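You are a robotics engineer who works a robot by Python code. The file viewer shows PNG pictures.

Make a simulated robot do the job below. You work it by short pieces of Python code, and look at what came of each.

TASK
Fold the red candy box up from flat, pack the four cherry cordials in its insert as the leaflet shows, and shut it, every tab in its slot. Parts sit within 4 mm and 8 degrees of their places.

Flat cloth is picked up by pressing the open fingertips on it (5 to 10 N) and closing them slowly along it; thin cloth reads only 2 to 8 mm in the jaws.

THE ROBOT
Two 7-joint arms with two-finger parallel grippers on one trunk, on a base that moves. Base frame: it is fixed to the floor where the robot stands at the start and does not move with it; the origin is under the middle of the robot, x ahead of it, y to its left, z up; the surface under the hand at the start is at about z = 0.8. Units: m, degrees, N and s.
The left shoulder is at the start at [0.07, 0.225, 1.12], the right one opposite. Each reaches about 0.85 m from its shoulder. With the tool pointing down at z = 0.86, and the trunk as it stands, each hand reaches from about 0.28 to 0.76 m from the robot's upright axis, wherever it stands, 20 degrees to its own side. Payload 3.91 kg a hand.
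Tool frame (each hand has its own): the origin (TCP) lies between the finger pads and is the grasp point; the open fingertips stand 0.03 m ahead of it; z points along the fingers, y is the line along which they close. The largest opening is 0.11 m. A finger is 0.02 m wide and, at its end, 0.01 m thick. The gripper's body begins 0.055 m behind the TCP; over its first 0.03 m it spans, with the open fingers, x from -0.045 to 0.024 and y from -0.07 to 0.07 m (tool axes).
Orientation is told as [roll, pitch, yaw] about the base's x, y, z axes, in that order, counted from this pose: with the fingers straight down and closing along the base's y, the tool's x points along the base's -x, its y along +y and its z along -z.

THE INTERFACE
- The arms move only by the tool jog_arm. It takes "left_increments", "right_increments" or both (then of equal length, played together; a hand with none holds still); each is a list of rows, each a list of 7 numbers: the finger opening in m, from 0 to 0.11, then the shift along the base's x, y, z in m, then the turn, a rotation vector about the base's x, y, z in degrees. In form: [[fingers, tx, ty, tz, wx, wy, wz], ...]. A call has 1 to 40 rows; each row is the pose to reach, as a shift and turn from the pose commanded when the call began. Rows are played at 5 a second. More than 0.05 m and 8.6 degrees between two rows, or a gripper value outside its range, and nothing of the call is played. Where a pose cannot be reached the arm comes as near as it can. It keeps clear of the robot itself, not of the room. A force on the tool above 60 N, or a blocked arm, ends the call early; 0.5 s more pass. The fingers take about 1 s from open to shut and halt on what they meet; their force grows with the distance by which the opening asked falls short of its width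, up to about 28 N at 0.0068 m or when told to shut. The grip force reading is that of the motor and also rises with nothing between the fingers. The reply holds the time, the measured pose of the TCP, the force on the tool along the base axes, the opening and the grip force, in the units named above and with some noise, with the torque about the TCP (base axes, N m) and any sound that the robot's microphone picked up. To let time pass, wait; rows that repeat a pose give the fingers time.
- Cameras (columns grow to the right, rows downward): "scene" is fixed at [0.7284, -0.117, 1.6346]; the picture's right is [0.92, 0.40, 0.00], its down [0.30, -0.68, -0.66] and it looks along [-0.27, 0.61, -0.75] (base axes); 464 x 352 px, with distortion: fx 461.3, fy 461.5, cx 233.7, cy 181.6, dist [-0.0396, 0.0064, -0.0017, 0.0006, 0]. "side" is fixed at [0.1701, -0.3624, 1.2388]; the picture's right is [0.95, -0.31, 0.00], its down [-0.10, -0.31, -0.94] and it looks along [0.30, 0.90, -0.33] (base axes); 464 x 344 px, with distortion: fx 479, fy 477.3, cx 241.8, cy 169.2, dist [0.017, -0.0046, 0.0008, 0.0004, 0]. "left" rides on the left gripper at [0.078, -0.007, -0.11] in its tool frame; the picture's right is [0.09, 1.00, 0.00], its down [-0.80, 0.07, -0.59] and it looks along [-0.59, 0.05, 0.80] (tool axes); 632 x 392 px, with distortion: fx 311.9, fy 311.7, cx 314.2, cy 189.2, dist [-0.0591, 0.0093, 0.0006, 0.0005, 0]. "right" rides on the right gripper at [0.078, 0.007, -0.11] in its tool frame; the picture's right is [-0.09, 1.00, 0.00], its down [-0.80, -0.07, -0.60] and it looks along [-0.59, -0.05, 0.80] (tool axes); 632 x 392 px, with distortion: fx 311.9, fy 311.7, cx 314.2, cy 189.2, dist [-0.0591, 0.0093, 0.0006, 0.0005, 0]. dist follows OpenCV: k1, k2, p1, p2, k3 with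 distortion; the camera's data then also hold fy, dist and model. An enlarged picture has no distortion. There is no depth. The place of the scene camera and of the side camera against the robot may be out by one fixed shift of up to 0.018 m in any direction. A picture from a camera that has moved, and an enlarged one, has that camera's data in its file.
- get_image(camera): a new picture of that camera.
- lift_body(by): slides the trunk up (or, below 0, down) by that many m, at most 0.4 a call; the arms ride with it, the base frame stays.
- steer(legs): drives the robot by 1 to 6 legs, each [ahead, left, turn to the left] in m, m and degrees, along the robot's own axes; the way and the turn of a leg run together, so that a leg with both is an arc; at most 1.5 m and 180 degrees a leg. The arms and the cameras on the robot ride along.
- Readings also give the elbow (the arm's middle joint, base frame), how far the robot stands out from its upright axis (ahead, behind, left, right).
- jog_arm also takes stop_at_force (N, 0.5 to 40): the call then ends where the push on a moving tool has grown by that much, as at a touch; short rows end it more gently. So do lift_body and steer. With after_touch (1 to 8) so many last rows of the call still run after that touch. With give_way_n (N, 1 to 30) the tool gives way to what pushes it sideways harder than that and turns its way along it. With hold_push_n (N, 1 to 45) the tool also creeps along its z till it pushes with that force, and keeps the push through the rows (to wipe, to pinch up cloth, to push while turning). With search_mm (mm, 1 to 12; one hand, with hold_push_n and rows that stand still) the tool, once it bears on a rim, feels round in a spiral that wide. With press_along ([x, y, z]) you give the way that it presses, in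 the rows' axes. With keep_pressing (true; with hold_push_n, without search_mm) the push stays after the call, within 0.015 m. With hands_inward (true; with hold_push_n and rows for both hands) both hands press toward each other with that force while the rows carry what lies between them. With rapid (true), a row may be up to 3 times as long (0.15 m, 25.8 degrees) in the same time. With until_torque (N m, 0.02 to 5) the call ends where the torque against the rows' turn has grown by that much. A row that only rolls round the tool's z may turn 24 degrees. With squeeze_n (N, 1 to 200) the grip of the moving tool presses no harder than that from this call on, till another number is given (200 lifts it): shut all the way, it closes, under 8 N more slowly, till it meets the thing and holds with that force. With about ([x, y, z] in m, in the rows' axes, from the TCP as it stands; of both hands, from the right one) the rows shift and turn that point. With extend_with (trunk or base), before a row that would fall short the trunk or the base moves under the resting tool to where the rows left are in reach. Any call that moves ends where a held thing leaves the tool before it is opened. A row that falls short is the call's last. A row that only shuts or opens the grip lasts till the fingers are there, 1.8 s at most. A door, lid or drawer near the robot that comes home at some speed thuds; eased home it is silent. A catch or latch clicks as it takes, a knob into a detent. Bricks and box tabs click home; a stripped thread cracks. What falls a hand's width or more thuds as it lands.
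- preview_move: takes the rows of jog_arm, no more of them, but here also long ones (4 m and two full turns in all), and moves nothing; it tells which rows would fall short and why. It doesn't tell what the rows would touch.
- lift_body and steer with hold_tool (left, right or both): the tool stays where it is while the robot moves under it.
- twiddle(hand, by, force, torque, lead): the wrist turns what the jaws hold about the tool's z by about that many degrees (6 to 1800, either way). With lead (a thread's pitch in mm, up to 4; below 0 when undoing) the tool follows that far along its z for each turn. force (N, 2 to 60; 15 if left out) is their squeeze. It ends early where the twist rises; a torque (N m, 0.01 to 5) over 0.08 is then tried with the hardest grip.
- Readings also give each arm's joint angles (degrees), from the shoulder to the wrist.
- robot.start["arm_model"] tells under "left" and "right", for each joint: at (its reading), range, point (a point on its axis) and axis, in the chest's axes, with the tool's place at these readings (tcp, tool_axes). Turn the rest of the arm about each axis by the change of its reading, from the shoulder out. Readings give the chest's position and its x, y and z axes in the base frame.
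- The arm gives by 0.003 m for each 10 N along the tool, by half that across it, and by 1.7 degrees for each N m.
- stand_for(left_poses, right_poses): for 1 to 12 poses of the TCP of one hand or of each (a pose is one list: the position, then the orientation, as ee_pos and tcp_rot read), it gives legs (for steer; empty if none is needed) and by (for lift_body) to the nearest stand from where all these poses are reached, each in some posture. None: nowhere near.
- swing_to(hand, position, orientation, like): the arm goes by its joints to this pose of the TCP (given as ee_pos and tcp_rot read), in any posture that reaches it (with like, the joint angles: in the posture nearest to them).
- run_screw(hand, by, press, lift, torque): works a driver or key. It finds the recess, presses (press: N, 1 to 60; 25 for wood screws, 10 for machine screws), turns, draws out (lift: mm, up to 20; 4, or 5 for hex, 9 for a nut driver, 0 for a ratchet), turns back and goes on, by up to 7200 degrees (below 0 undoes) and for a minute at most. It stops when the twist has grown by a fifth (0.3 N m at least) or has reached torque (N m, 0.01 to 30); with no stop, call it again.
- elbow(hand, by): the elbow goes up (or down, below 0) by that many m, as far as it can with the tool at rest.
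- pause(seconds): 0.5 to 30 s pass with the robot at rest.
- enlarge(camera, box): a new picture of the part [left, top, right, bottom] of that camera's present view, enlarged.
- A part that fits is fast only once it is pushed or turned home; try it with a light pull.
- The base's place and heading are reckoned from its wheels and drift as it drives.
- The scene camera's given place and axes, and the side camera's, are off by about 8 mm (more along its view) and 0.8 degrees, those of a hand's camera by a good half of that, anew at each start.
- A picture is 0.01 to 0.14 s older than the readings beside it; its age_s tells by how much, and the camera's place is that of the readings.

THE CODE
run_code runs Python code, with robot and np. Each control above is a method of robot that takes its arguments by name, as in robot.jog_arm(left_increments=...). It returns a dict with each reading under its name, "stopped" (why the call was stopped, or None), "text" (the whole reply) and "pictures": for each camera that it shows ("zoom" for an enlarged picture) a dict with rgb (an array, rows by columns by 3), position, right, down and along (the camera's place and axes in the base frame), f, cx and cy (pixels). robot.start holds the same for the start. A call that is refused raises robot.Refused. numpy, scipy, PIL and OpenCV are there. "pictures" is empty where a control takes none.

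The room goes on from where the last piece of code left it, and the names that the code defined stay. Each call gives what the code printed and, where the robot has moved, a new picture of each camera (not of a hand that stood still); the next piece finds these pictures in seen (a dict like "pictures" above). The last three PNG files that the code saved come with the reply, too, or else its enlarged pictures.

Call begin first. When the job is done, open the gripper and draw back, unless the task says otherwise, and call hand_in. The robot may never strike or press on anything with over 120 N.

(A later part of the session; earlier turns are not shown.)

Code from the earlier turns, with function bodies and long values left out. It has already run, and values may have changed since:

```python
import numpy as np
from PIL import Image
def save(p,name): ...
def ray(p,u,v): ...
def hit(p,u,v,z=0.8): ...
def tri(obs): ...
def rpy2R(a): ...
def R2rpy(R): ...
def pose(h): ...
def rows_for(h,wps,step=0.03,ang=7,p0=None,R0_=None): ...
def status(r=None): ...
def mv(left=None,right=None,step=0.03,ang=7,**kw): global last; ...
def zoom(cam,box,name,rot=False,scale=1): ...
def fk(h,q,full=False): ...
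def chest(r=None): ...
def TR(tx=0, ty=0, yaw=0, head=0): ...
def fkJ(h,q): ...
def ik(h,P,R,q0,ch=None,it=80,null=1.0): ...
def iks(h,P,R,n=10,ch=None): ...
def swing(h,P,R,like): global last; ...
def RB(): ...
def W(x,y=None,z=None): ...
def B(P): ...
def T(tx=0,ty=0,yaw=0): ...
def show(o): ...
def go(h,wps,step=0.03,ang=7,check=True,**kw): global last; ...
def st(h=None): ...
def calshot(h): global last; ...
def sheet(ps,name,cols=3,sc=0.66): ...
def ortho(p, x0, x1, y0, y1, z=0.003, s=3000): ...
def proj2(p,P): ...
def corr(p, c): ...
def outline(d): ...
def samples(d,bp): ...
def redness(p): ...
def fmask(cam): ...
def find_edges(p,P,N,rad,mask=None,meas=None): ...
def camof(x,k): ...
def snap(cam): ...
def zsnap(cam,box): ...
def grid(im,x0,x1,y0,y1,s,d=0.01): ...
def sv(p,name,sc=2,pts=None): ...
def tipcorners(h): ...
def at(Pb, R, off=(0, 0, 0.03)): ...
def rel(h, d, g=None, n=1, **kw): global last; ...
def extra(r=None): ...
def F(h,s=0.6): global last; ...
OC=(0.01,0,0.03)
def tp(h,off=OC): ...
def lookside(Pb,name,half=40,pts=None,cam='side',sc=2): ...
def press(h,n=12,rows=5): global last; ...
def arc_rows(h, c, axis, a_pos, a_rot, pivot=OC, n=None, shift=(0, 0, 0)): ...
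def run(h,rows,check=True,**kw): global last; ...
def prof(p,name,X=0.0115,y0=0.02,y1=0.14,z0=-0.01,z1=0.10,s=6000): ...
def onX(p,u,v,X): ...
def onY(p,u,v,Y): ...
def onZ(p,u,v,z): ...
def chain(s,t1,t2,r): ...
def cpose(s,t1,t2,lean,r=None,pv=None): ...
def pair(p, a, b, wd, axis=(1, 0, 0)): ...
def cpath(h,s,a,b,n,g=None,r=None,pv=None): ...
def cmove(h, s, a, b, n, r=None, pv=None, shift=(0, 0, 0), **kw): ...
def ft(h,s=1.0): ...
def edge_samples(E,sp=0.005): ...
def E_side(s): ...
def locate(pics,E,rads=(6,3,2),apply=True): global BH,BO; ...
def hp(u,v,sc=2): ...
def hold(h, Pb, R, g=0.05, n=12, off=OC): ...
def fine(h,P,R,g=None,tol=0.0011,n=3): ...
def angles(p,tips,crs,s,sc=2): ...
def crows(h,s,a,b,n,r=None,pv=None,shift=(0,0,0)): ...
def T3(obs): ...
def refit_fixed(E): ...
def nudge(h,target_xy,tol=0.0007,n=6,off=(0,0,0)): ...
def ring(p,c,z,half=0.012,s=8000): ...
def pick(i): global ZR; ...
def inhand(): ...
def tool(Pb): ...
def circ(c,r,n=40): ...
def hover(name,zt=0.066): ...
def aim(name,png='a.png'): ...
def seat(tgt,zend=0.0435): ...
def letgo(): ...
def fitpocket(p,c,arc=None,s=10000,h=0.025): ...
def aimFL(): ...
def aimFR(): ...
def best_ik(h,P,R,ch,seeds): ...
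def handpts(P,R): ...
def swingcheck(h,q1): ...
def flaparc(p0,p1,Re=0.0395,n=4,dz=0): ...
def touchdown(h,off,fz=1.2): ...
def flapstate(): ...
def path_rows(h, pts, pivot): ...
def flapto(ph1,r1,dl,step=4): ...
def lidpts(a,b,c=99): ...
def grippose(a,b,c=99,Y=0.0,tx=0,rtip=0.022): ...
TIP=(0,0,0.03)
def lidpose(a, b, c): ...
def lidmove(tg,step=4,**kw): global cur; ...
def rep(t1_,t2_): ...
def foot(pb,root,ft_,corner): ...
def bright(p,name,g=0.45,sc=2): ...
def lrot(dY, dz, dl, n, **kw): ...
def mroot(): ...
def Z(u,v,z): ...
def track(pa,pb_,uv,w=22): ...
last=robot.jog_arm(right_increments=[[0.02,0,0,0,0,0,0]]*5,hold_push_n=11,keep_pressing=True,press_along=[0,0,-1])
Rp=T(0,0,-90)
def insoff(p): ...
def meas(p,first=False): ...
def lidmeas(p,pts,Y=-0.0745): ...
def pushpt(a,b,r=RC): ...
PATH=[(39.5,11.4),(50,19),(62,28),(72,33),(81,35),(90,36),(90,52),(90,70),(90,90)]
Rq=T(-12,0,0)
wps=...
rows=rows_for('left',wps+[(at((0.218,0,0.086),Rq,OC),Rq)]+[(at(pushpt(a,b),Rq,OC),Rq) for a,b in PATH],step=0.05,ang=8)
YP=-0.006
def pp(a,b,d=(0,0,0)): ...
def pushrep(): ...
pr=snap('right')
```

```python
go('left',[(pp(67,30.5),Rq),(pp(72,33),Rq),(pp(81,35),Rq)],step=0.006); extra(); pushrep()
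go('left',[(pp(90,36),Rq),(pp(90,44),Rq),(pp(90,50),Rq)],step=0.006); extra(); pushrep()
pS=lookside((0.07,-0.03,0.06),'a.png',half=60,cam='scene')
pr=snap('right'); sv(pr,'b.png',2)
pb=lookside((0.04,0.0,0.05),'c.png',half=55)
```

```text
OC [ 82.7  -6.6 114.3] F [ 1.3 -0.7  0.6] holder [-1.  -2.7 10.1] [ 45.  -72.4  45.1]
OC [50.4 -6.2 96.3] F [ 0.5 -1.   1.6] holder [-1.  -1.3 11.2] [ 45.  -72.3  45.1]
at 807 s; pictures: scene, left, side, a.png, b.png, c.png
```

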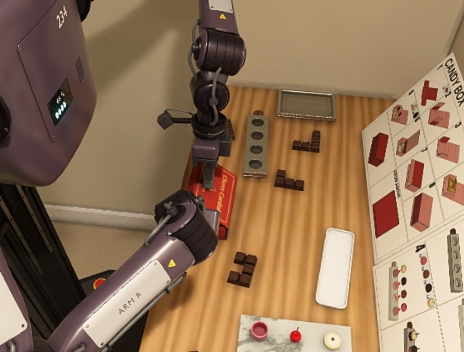

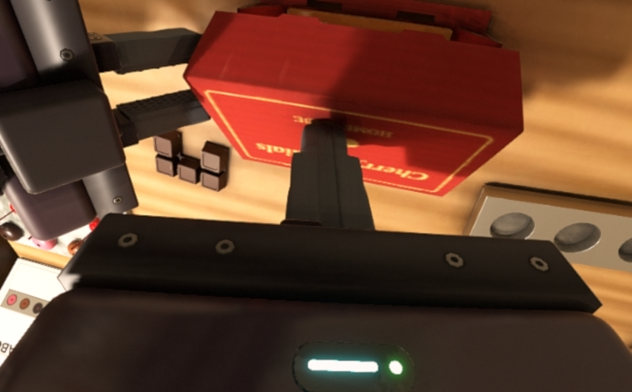

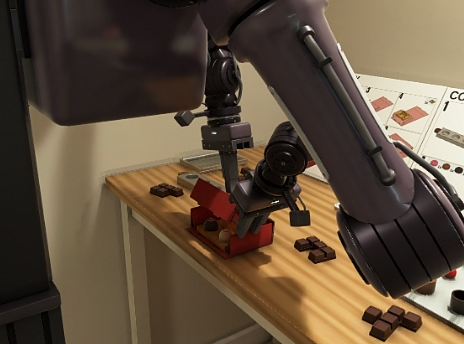

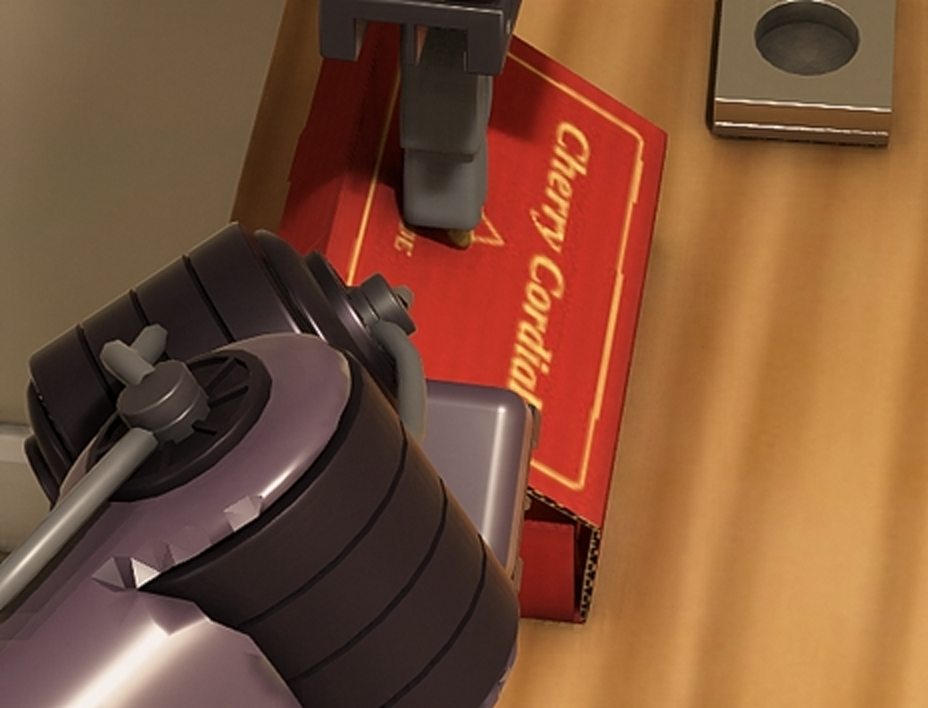

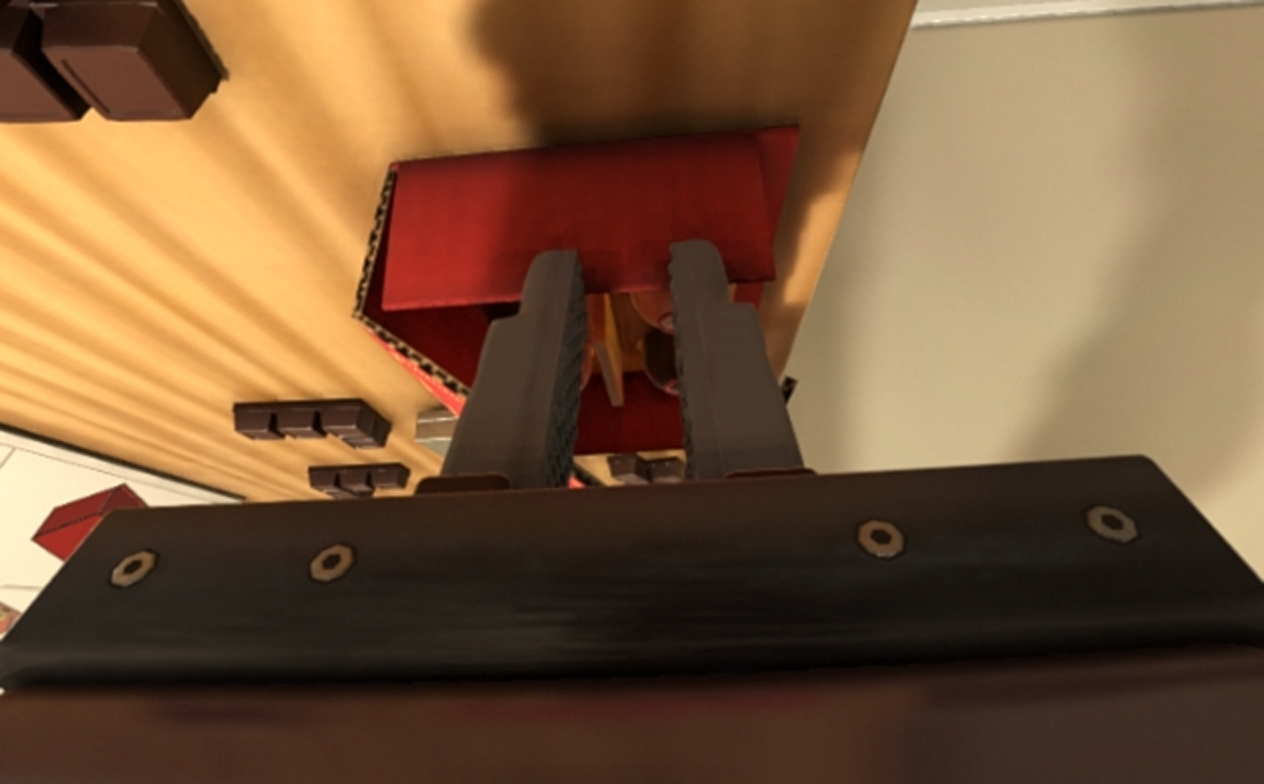

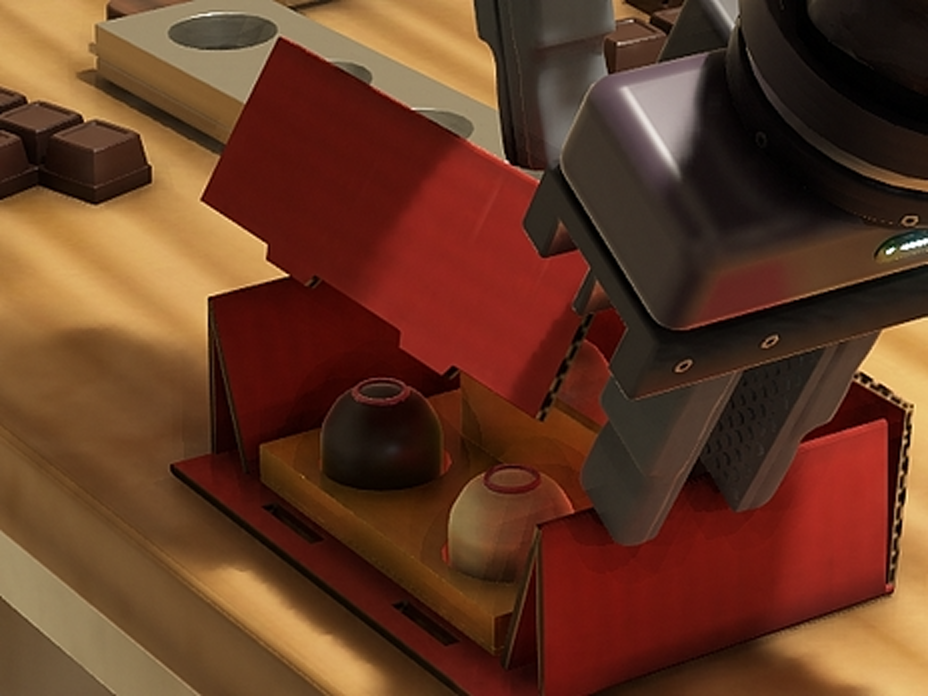

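```python
rel('right',(0,-0.003,0.0075),n=4); pushrep()
rel('right',(0,-0.035,0.006),n=5); pushrep()
Rv=T(48,0,90)
go('right',[(at((0.04,-0.125,0.055),Rv),Rv,0.108)],step=0.01,ang=5); pushrep(); st('right')
pr=snap('right'); sv(pr,'b.png',2)
pb=lookside((0.04,0.0,0.04),'c.png',half=55)
```

```text
OC [50.  -6.8 95.9] F [0.8 0.7 1.7] holder [ 0.1 -0.3  0.9] [ 45.4 -75.9  45.2]
OC [49.9 -7.  95.8] F [1.6 0.5 1.1] holder [-0.6 -0.2  0. ] [  45.7 -111.3   51.9]
OC [49.8 -6.9 95.4] F [-1.7 -1.   1.1] holder [-0.7 -1.1 -0.3] [  39.8 -126.2   56.8]
right B [  39.8 -148.5   76.9] tip [  39.8 -126.2   56.8] rpy [ -0. -48.  90.] F [-0.7 -1.1 -0.3] w 0.1086 g 0.0 q [6, 48, -46, 117, -48, -12, 24]
at 812 s; pictures: scene, right, side, b.png, c.png
```

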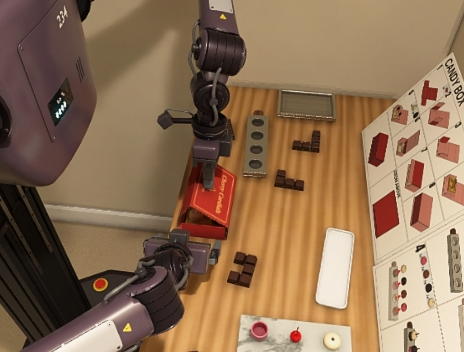

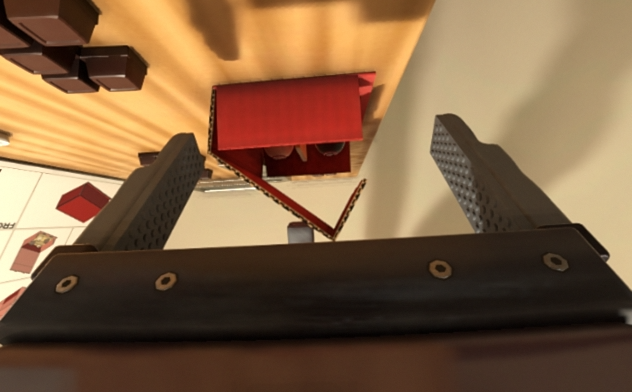

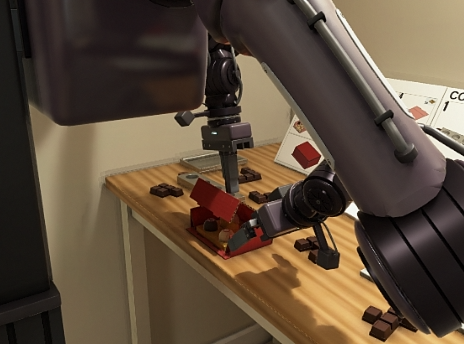

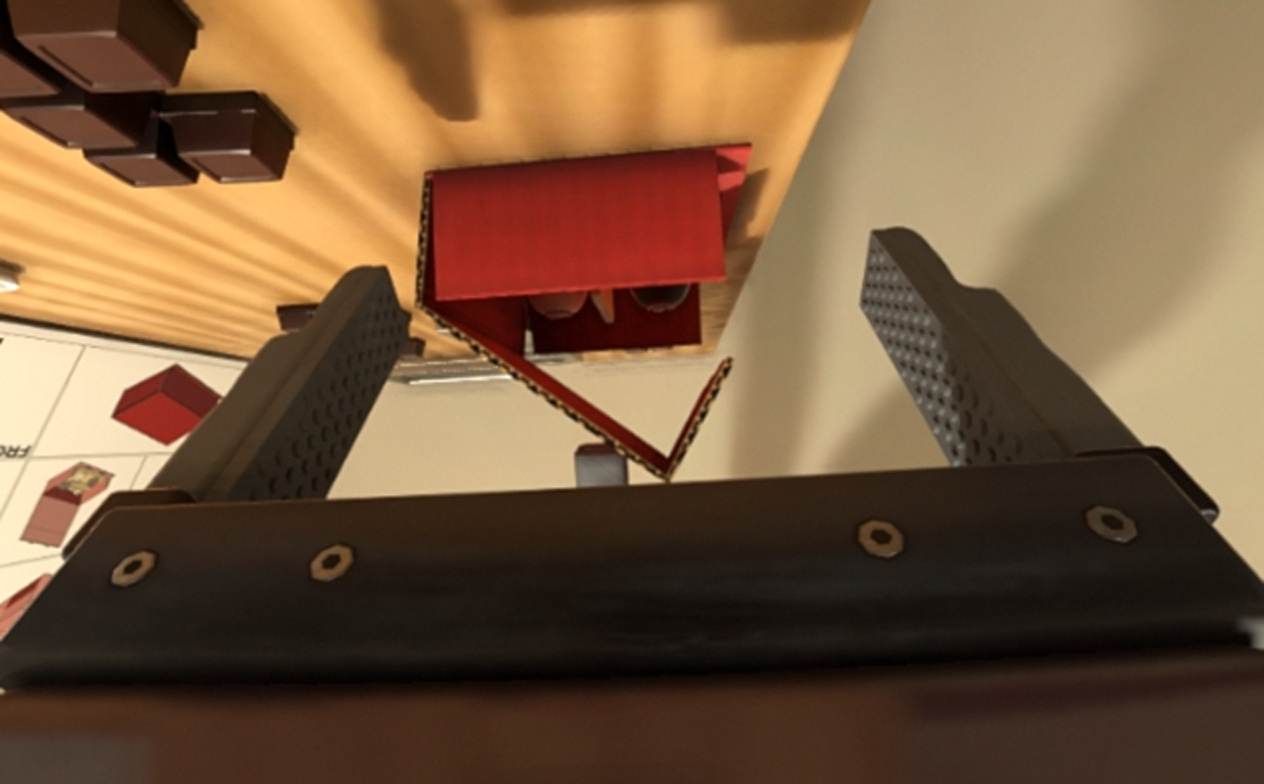

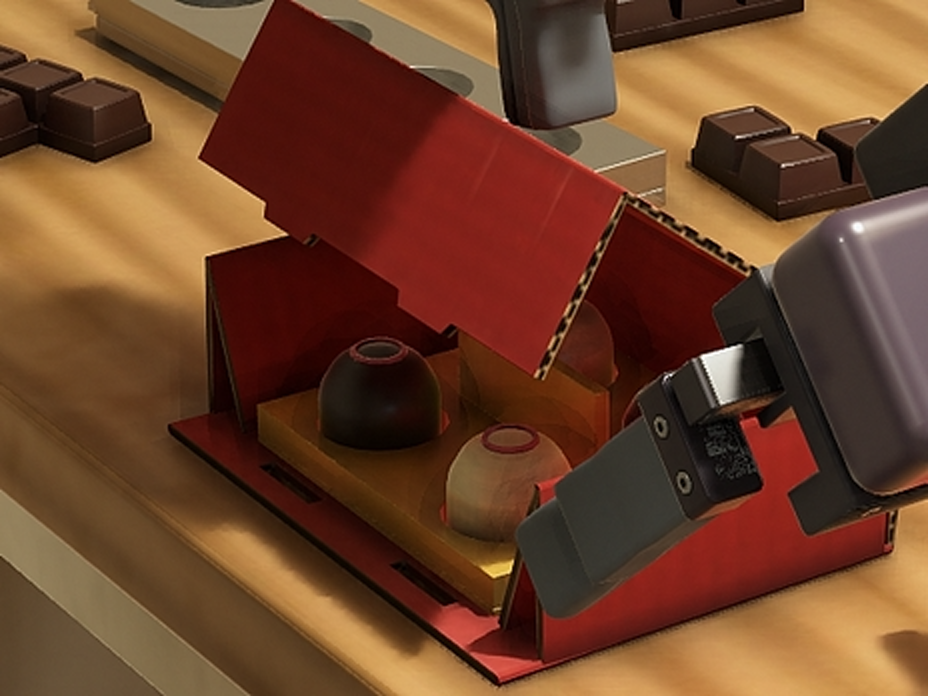

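```python
Q=lidmeas(pr,[(428,176),(419,305),(667,476),(730,360)])
print('ridge front/rear, base corner',[(onY(pr,*hp(*q),-0.0745)*1000).round(1)[[0,2]].tolist() for q in[(724,279),(436,299),(750,146)]])
go('left',[(pp(90,56,(-0.001,0,0)),Rq),(pp(90,63,(-0.002,0,0)),Rq)],step=0.004); extra(); pushrep()
pzr=zsnap('right',[195,55,455,216]); sv(pzr,'b.png',2)
pb=lookside((0.02,0.0,0.03),'c.png',half=50)
```

```text
pts [[105.7, 3.0], [109.5, 46.3], [33.2, 104.8], [11.6, 70.4]] len [43.4 96.2 40.6] dirs [ 85.  142.5 237.9] creases [85.  57.5 95.4]
ridge front/rear, base corner [[11.6, 44.8], [103.8, 44.7], [0.1, 1.8]]
OC [38.8 -6.2 82.6] F [0.9 0.6 0.9] holder [0.2 0.1 0.4] [  39.8 -126.2   56.8]
at 815 s; pictures: scene, left, side, b.png, c.png
```

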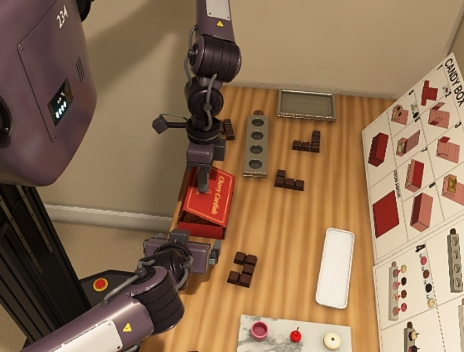

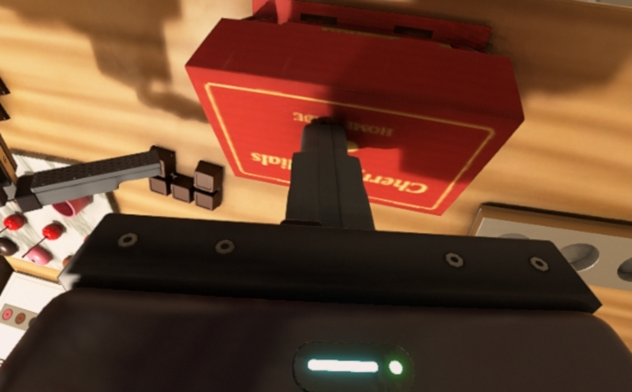

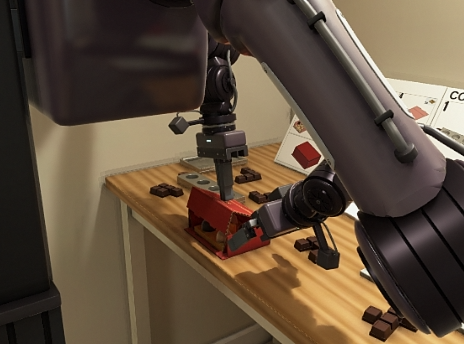

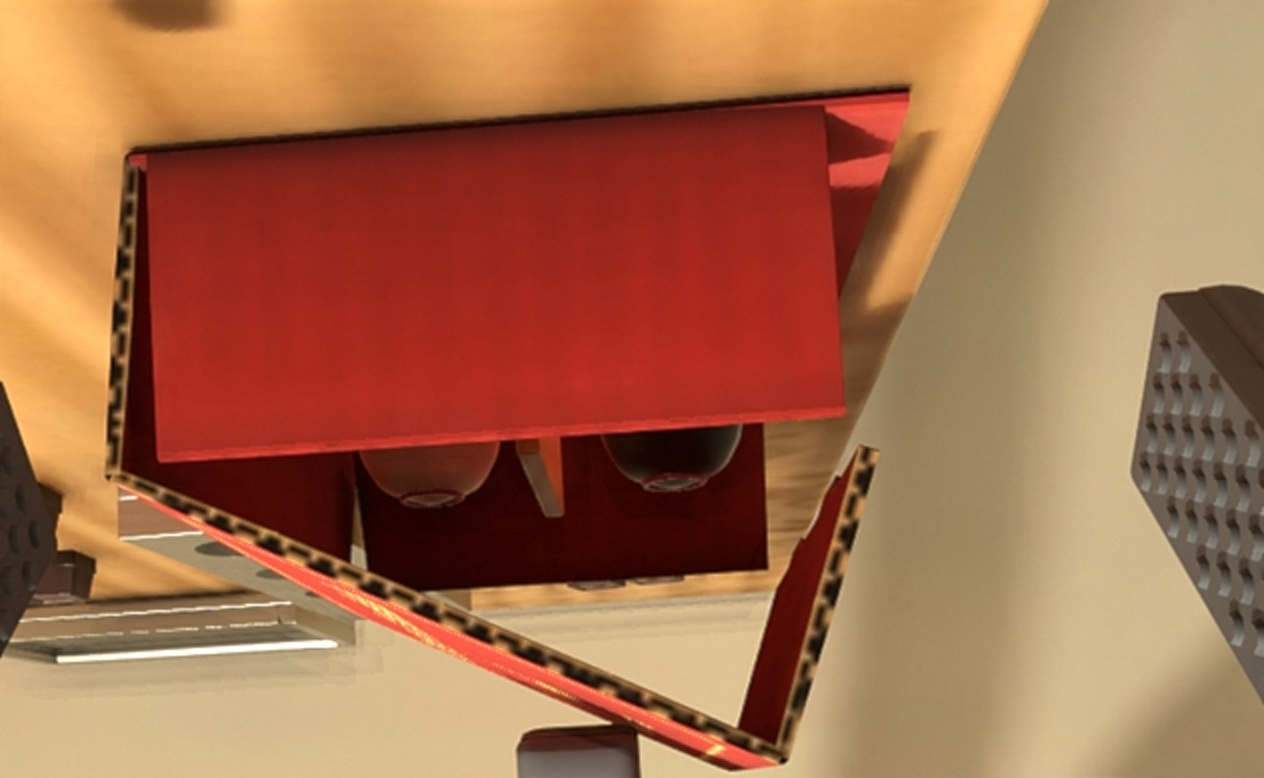

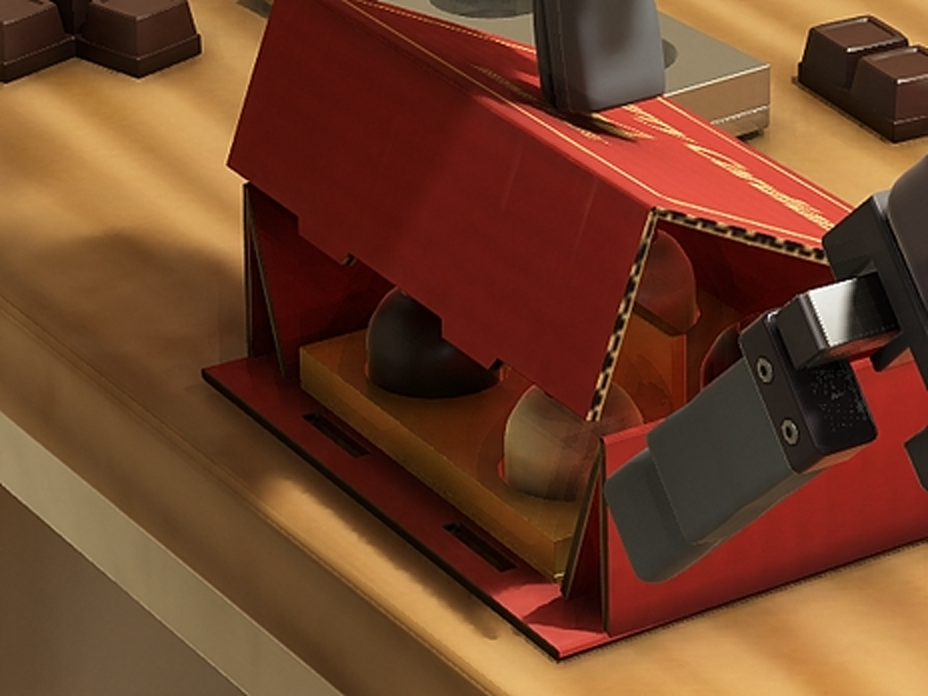

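```python
go('left',[(pp(90,66,(-0.0035,0,0)),Rq),(pp(90,70,(-0.004,0,0)),Rq)],step=0.003,stop_at_force=5); extra(); pushrep()
pzr=zsnap('right',[195,55,455,216]); sv(pzr,'a.png',2)
if last['left_ft_force'][2]<3.5:
    go('left',[(pp(90,74,(-0.004,0,0)),Rq),(pp(90,79,(-0.004,0,0)),Rq)],step=0.003,stop_at_force=5); extra(); pushrep()
pzr=zsnap('right',[195,55,455,216]); sv(pzr,'b.png',2)
pb=lookside((0.02,0.0,0.02),'c.png',half=50)
```

```text
OC [30.9 -6.1 72.7] F [ 0.9 -0.7  0.9] holder [ 0.1 -0.3 -0.4] [  39.8 -126.2   56.8]
OC [29.  -6.3 63.6] F [-0.3 -0.1  1.8] holder [ 0.5  0.5 -0.2] [  39.7 -126.2   56.8]
at 819 s; pictures: scene, left, side, a.png, b.png, c.png
```

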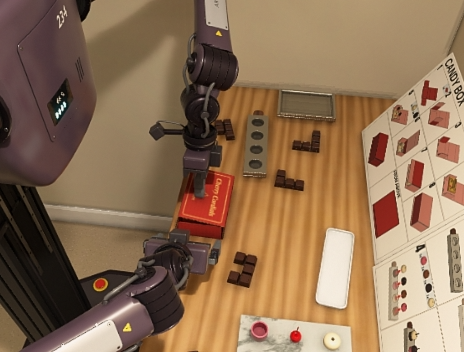

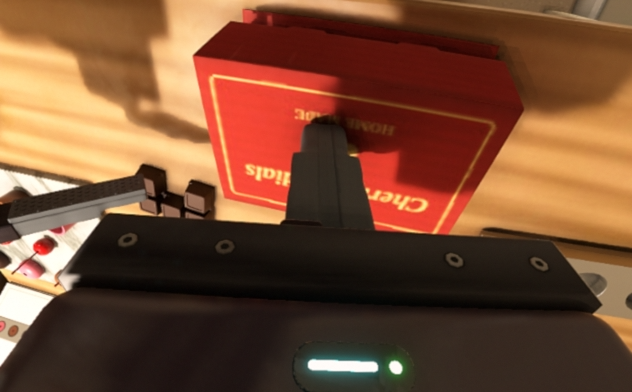

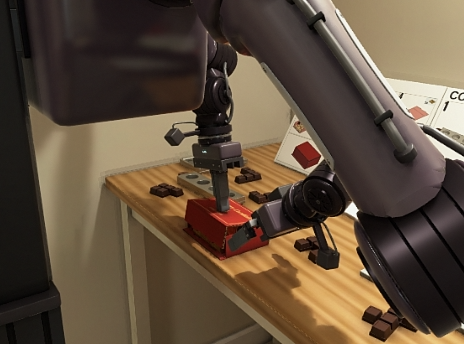

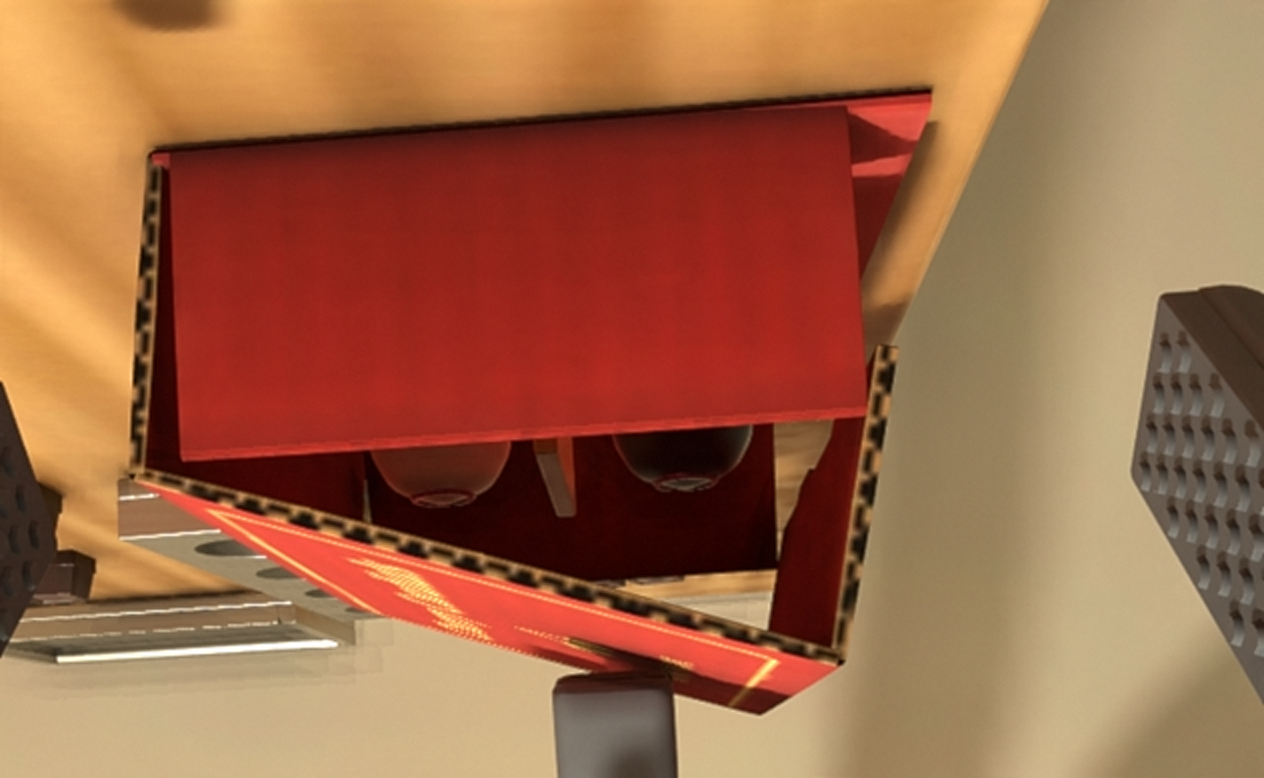

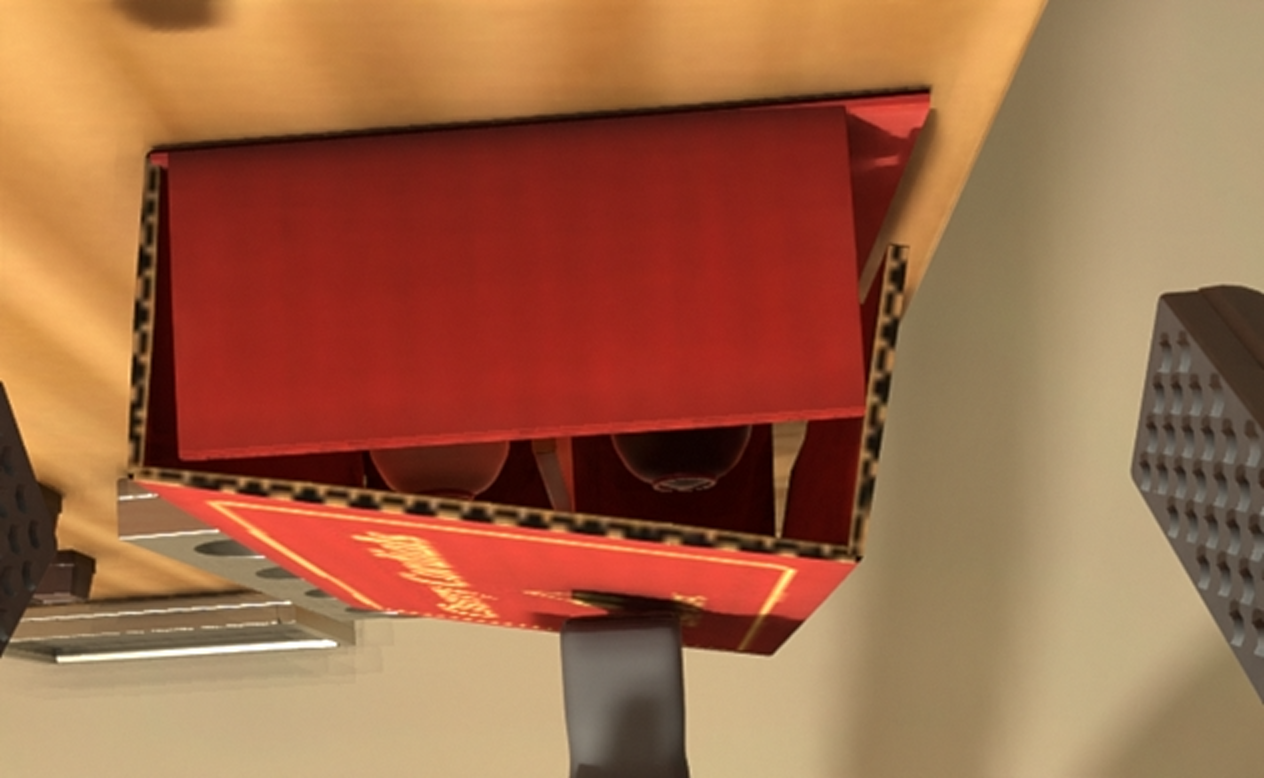

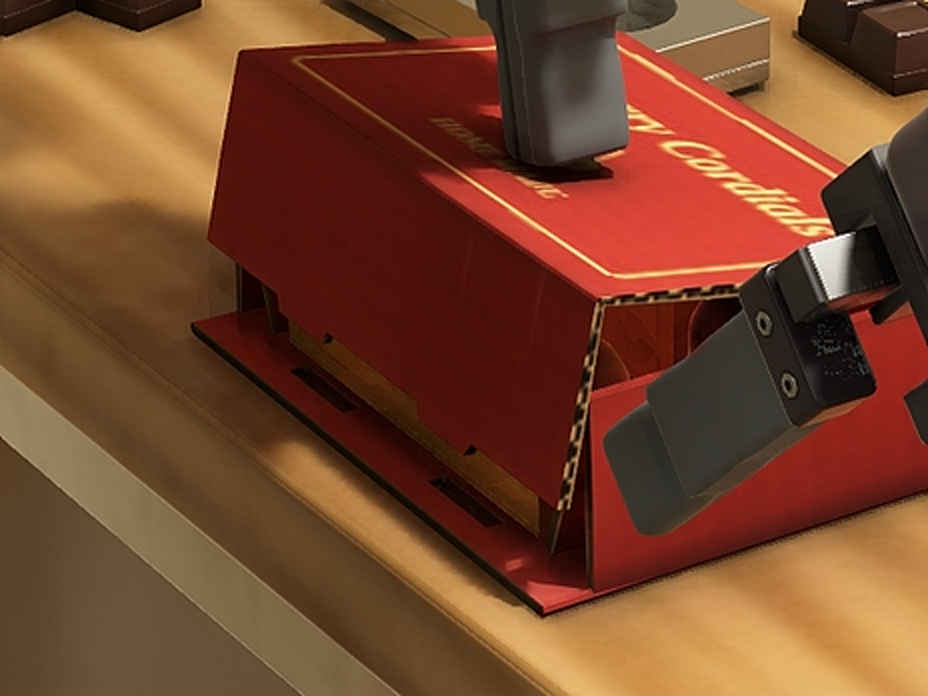

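```python
def prof(p,pts):
    Q=lidmeas(p,pts[:4]); R_=np.array([onY(p,*hp(*q),-0.0745) for q in pts[4:]])[:,[0,2]]*1000
    print('wall front top/root',R_.round(1).tolist(),'tip X rel. wall end',round(Q[3,0]-R_[1,0],1),'C rel',round(Q[2,0]-R_[0,0],1))
prof(pzr,[(155,160),(136,472),(857,553),(898,246),(863,413),(845,107)])
go('left',[(pp(90,82,(-0.004,0,0)),Rq),(pp(90,85,(-0.004,0,0)),Rq)],step=0.002,stop_at_force=5); extra(); pushrep()
pzr=zsnap('right',[195,55,455,216]); sv(pzr,'b.png',2)
pb=lookside((0.01,0.0,0.015),'c.png',half=40)
pl=zsnap('left',[220,0,520,186]); bright(pl,'a.png',0.7)
```

```text
pts [[97.5, 3.2], [101.5, 46.5], [6.2, 63.8], [-2.2, 23.2]] len [43.5 96.8 41.5] dirs [ 84.8 169.7 258.4] creases [84.8 84.9 88.6]
wall front top/root [[4.0, 45.3], [3.4, 3.5]] tip X rel. wall end -5.6 C rel 2.1
OC [27.  -5.8 52.7] F [-1.2 -1.9  4.8] holder [-1.1 -0.1 -0.2] [  39.7 -126.3   56.8]
at 821 s; pictures: scene, left, side, b.png, c.png, a.png
```

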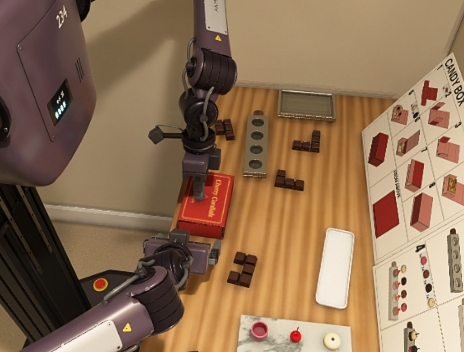

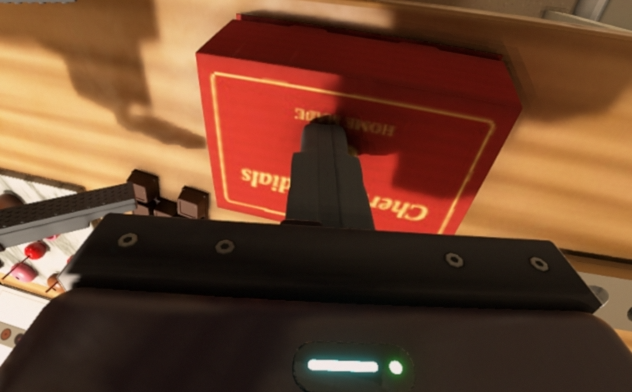

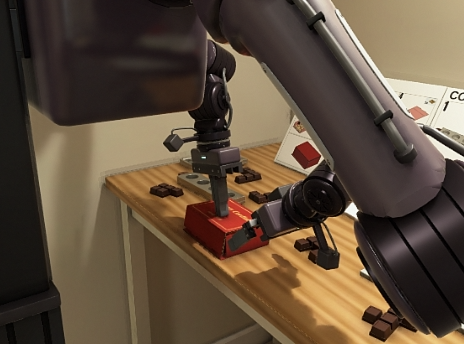

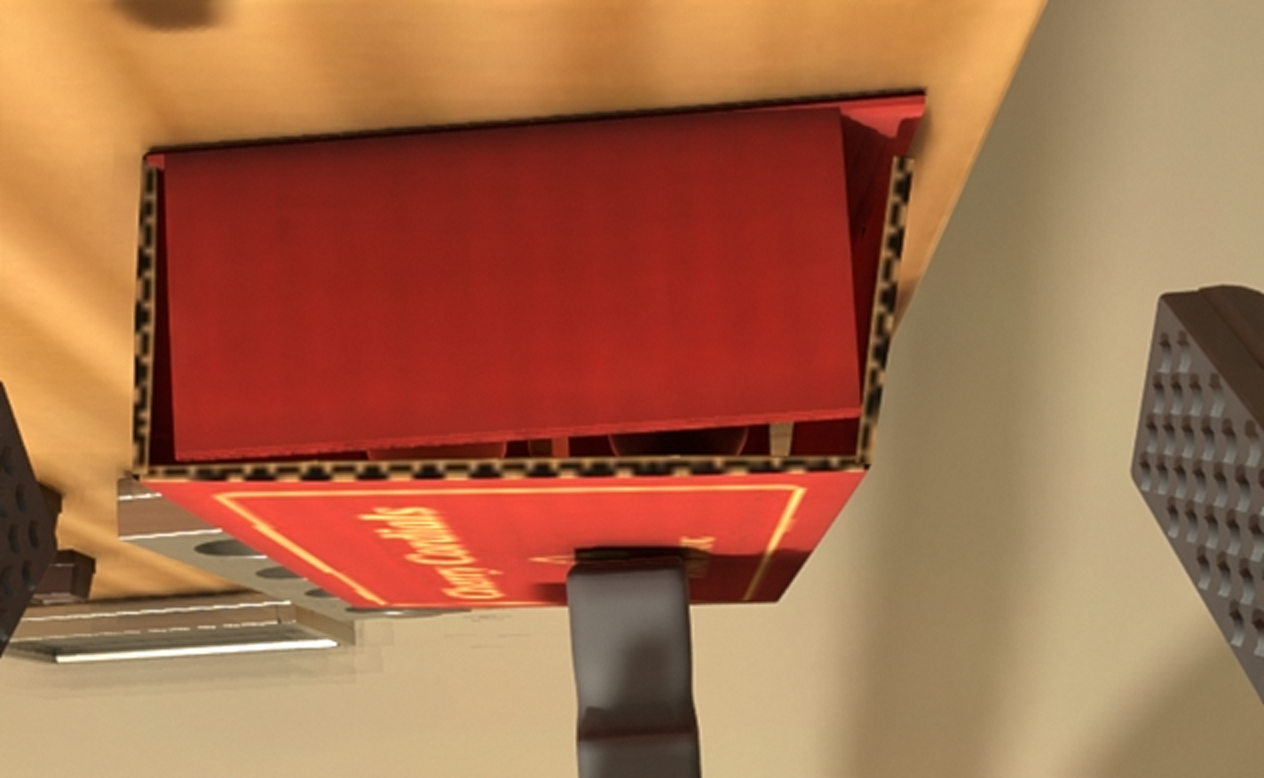

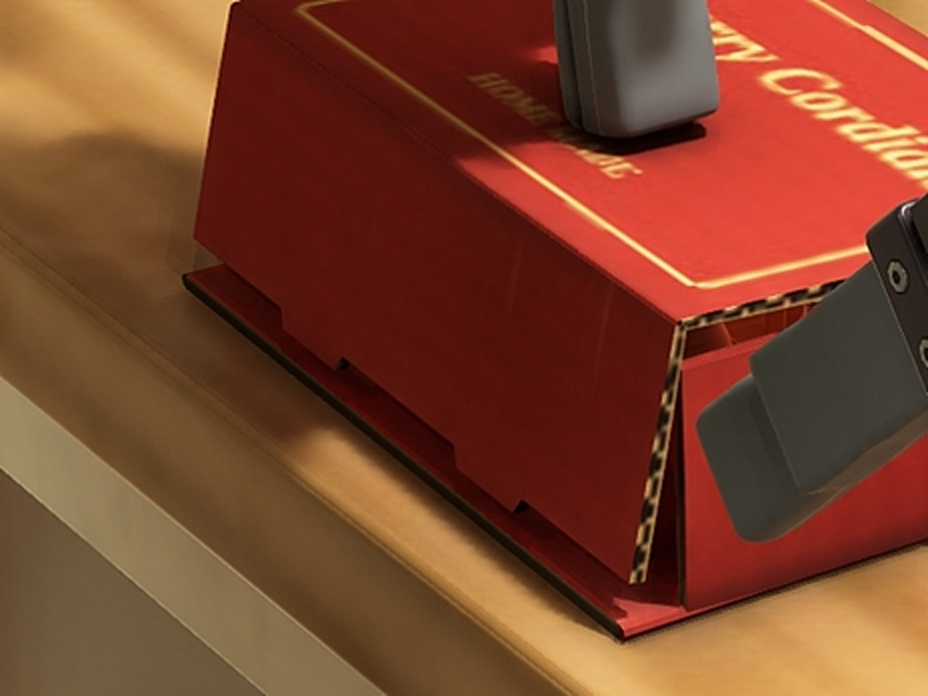

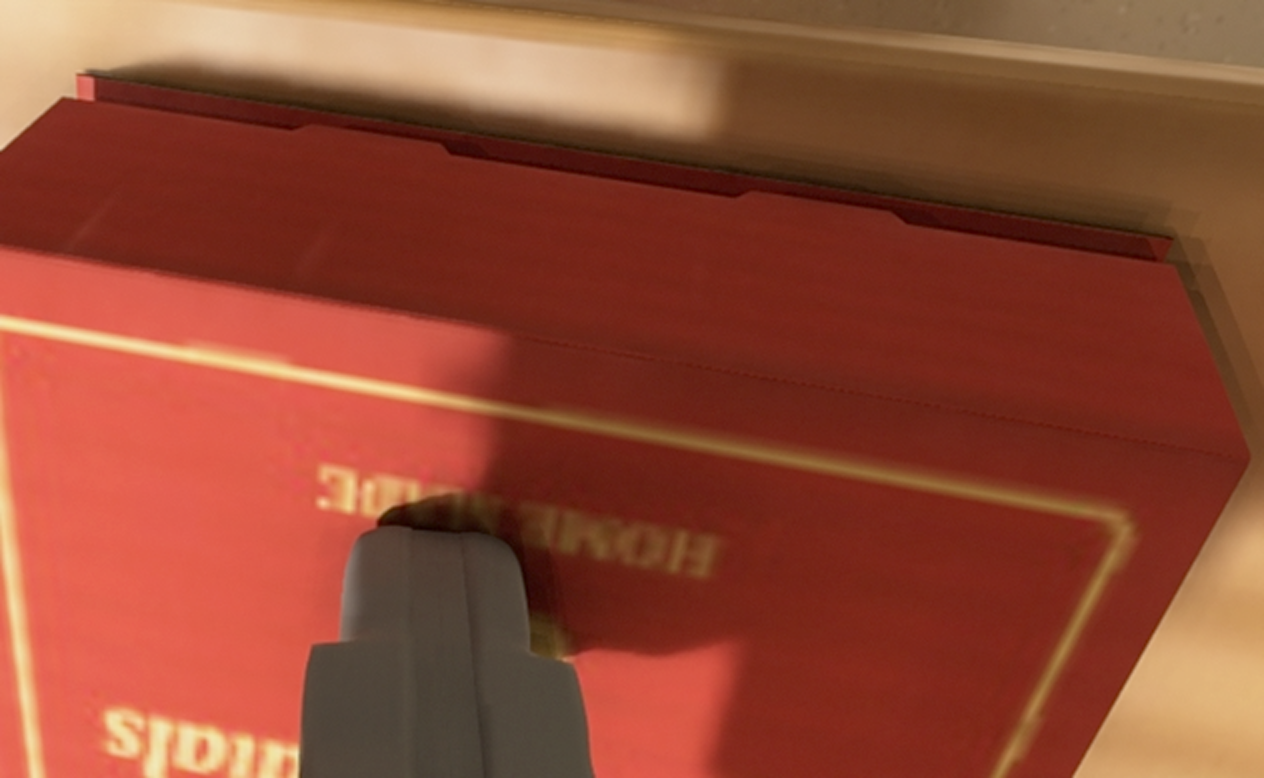

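```python
ims=[]
for i in range(3):
    rel('left',(-0.0012,0,0),n=2); pushrep()
    p=zsnap('right',[195,55,455,216]); ims.append(np.asarray(p['rgb']))
pzr=p; sv(pzr,'b.png',2)
Image.fromarray(np.vstack(ims).astype(np.uint8)).save('a.png')
pb=lookside((0.005,0.0,0.015),'c.png',half=40)
```

```text
OC [26.6 -6.  51.5] F [1.  0.1 1.5] holder [ 0.4  0.2 -0.7] [  39.8 -126.2   56.8]
OC [25.6 -4.8 51.2] F [0.9 0.3 0.3] holder [-0.7 -0.1 -0.7] [  39.8 -126.3   56.8]
OC [24.5 -6.7 50.1] F [ 0.3 -0.6  1.9] holder [-0.  -0.4 -0.4] [  39.8 -126.2   56.8]
at 825 s; pictures: scene, side, b.png, a.png, c.png
```

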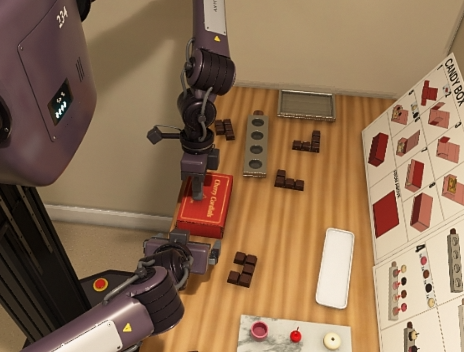

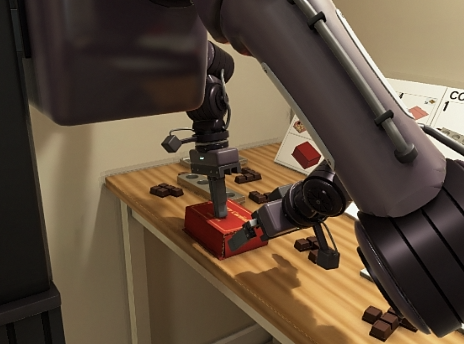

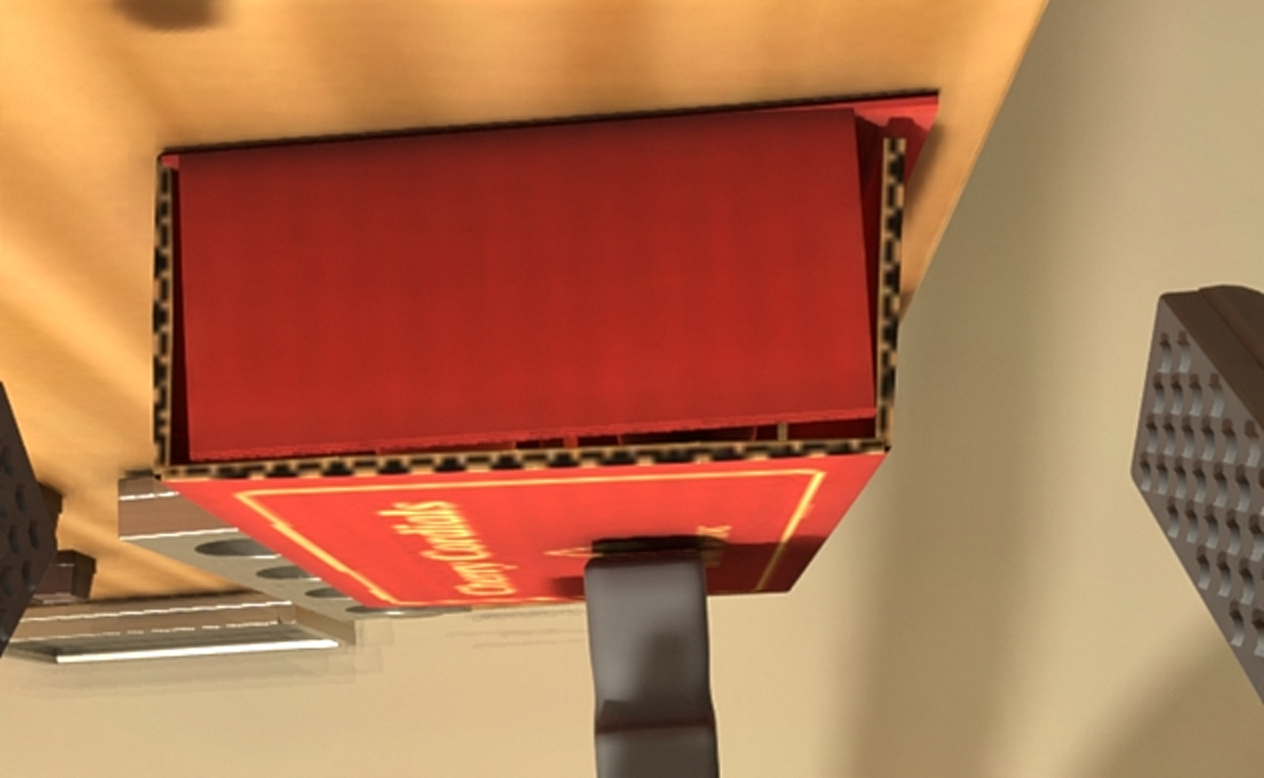

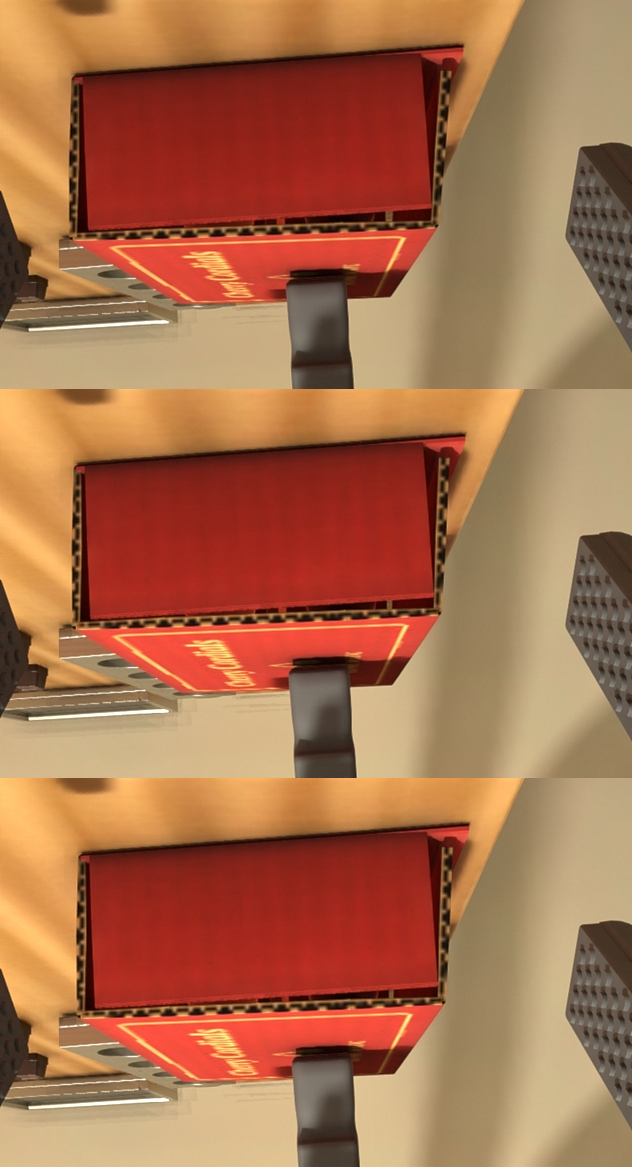

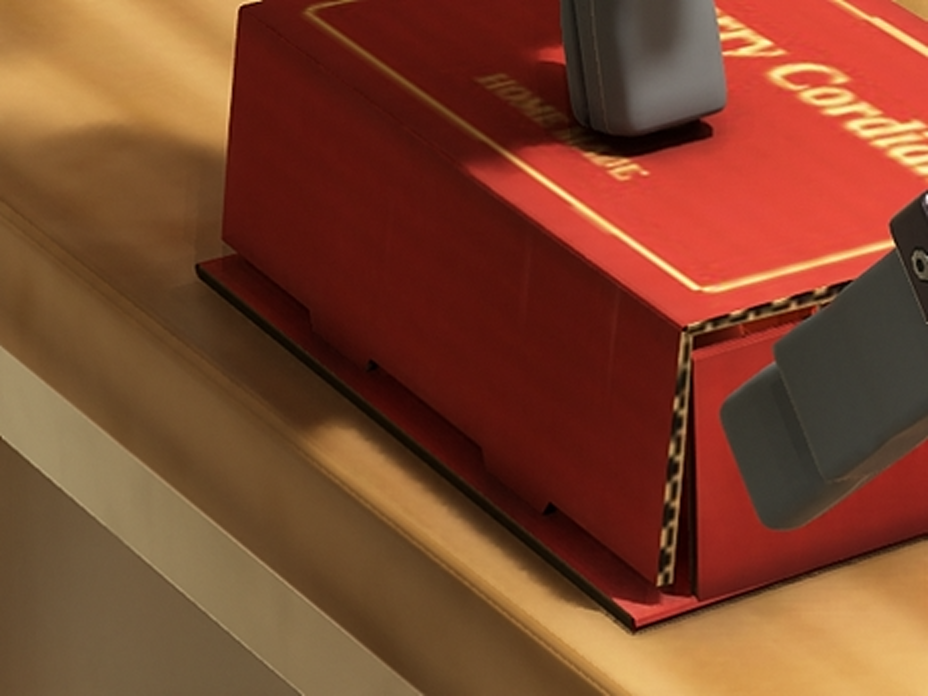

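```python
prof(pzr,[(166,160),(163,472),(886,446),(894,139),(874,410),(853,110)])
for nm,q in dict(flap_out_bottom=(906,140),flap_out_top=(897,400),back_out_top=(154,460),back_out_bottom=(157,170),base_front=(938,96)).items(): print(nm,(onY(pzr,*hp(*q),-0.0745)*1000).round(1))
print('pair base edge',pair(pzr,hp(853,110),hp(180,155),0.0945),'ridge',pair(pzr,hp(874,412),hp(190,460),0.0945))
pl=snap('left'); plz=zsnap('left',[180,0,540,223]); bright(plz,'a.png',0.7)
P,R=pose('right'); print('pads in tool frame by camera:')
pr=snap('right'); sv(pr,'b.png',2)
```

```text
pts [[96.1, 3.3], [97.9, 46.7], [1.4, 49.9], [-2.7, 8.5]] len [43.5 96.5 41.7] dirs [ 87.6 178.1 264.3] creases [87.6 90.5 86.2]
wall front top/root [[2.6, 45.0], [2.4, 4.0]] tip X rel. wall end -5.1 C rel -1.2
flap_out_bottom [ -4.3 -74.5   8.7]
flap_out_top [ -0.5 -74.5  43.9]
back_out_top [ 99.1 -74.5  45. ]
back_out_bottom [ 97.4 -74.5   4.6]
base_front [ -9.  -74.5   3. ]
pair base edge (array([  1.4031, -68.4001,   1.2129]), array([ 95.8881, -68.8977,   0.1297])) ridge (array([  1.6491, -68.1545,  43.7582]), array([ 96.149 , -68.1398,  43.8191]))
pads in tool frame by camera:
at 825 s; pictures: a.png, b.png
```

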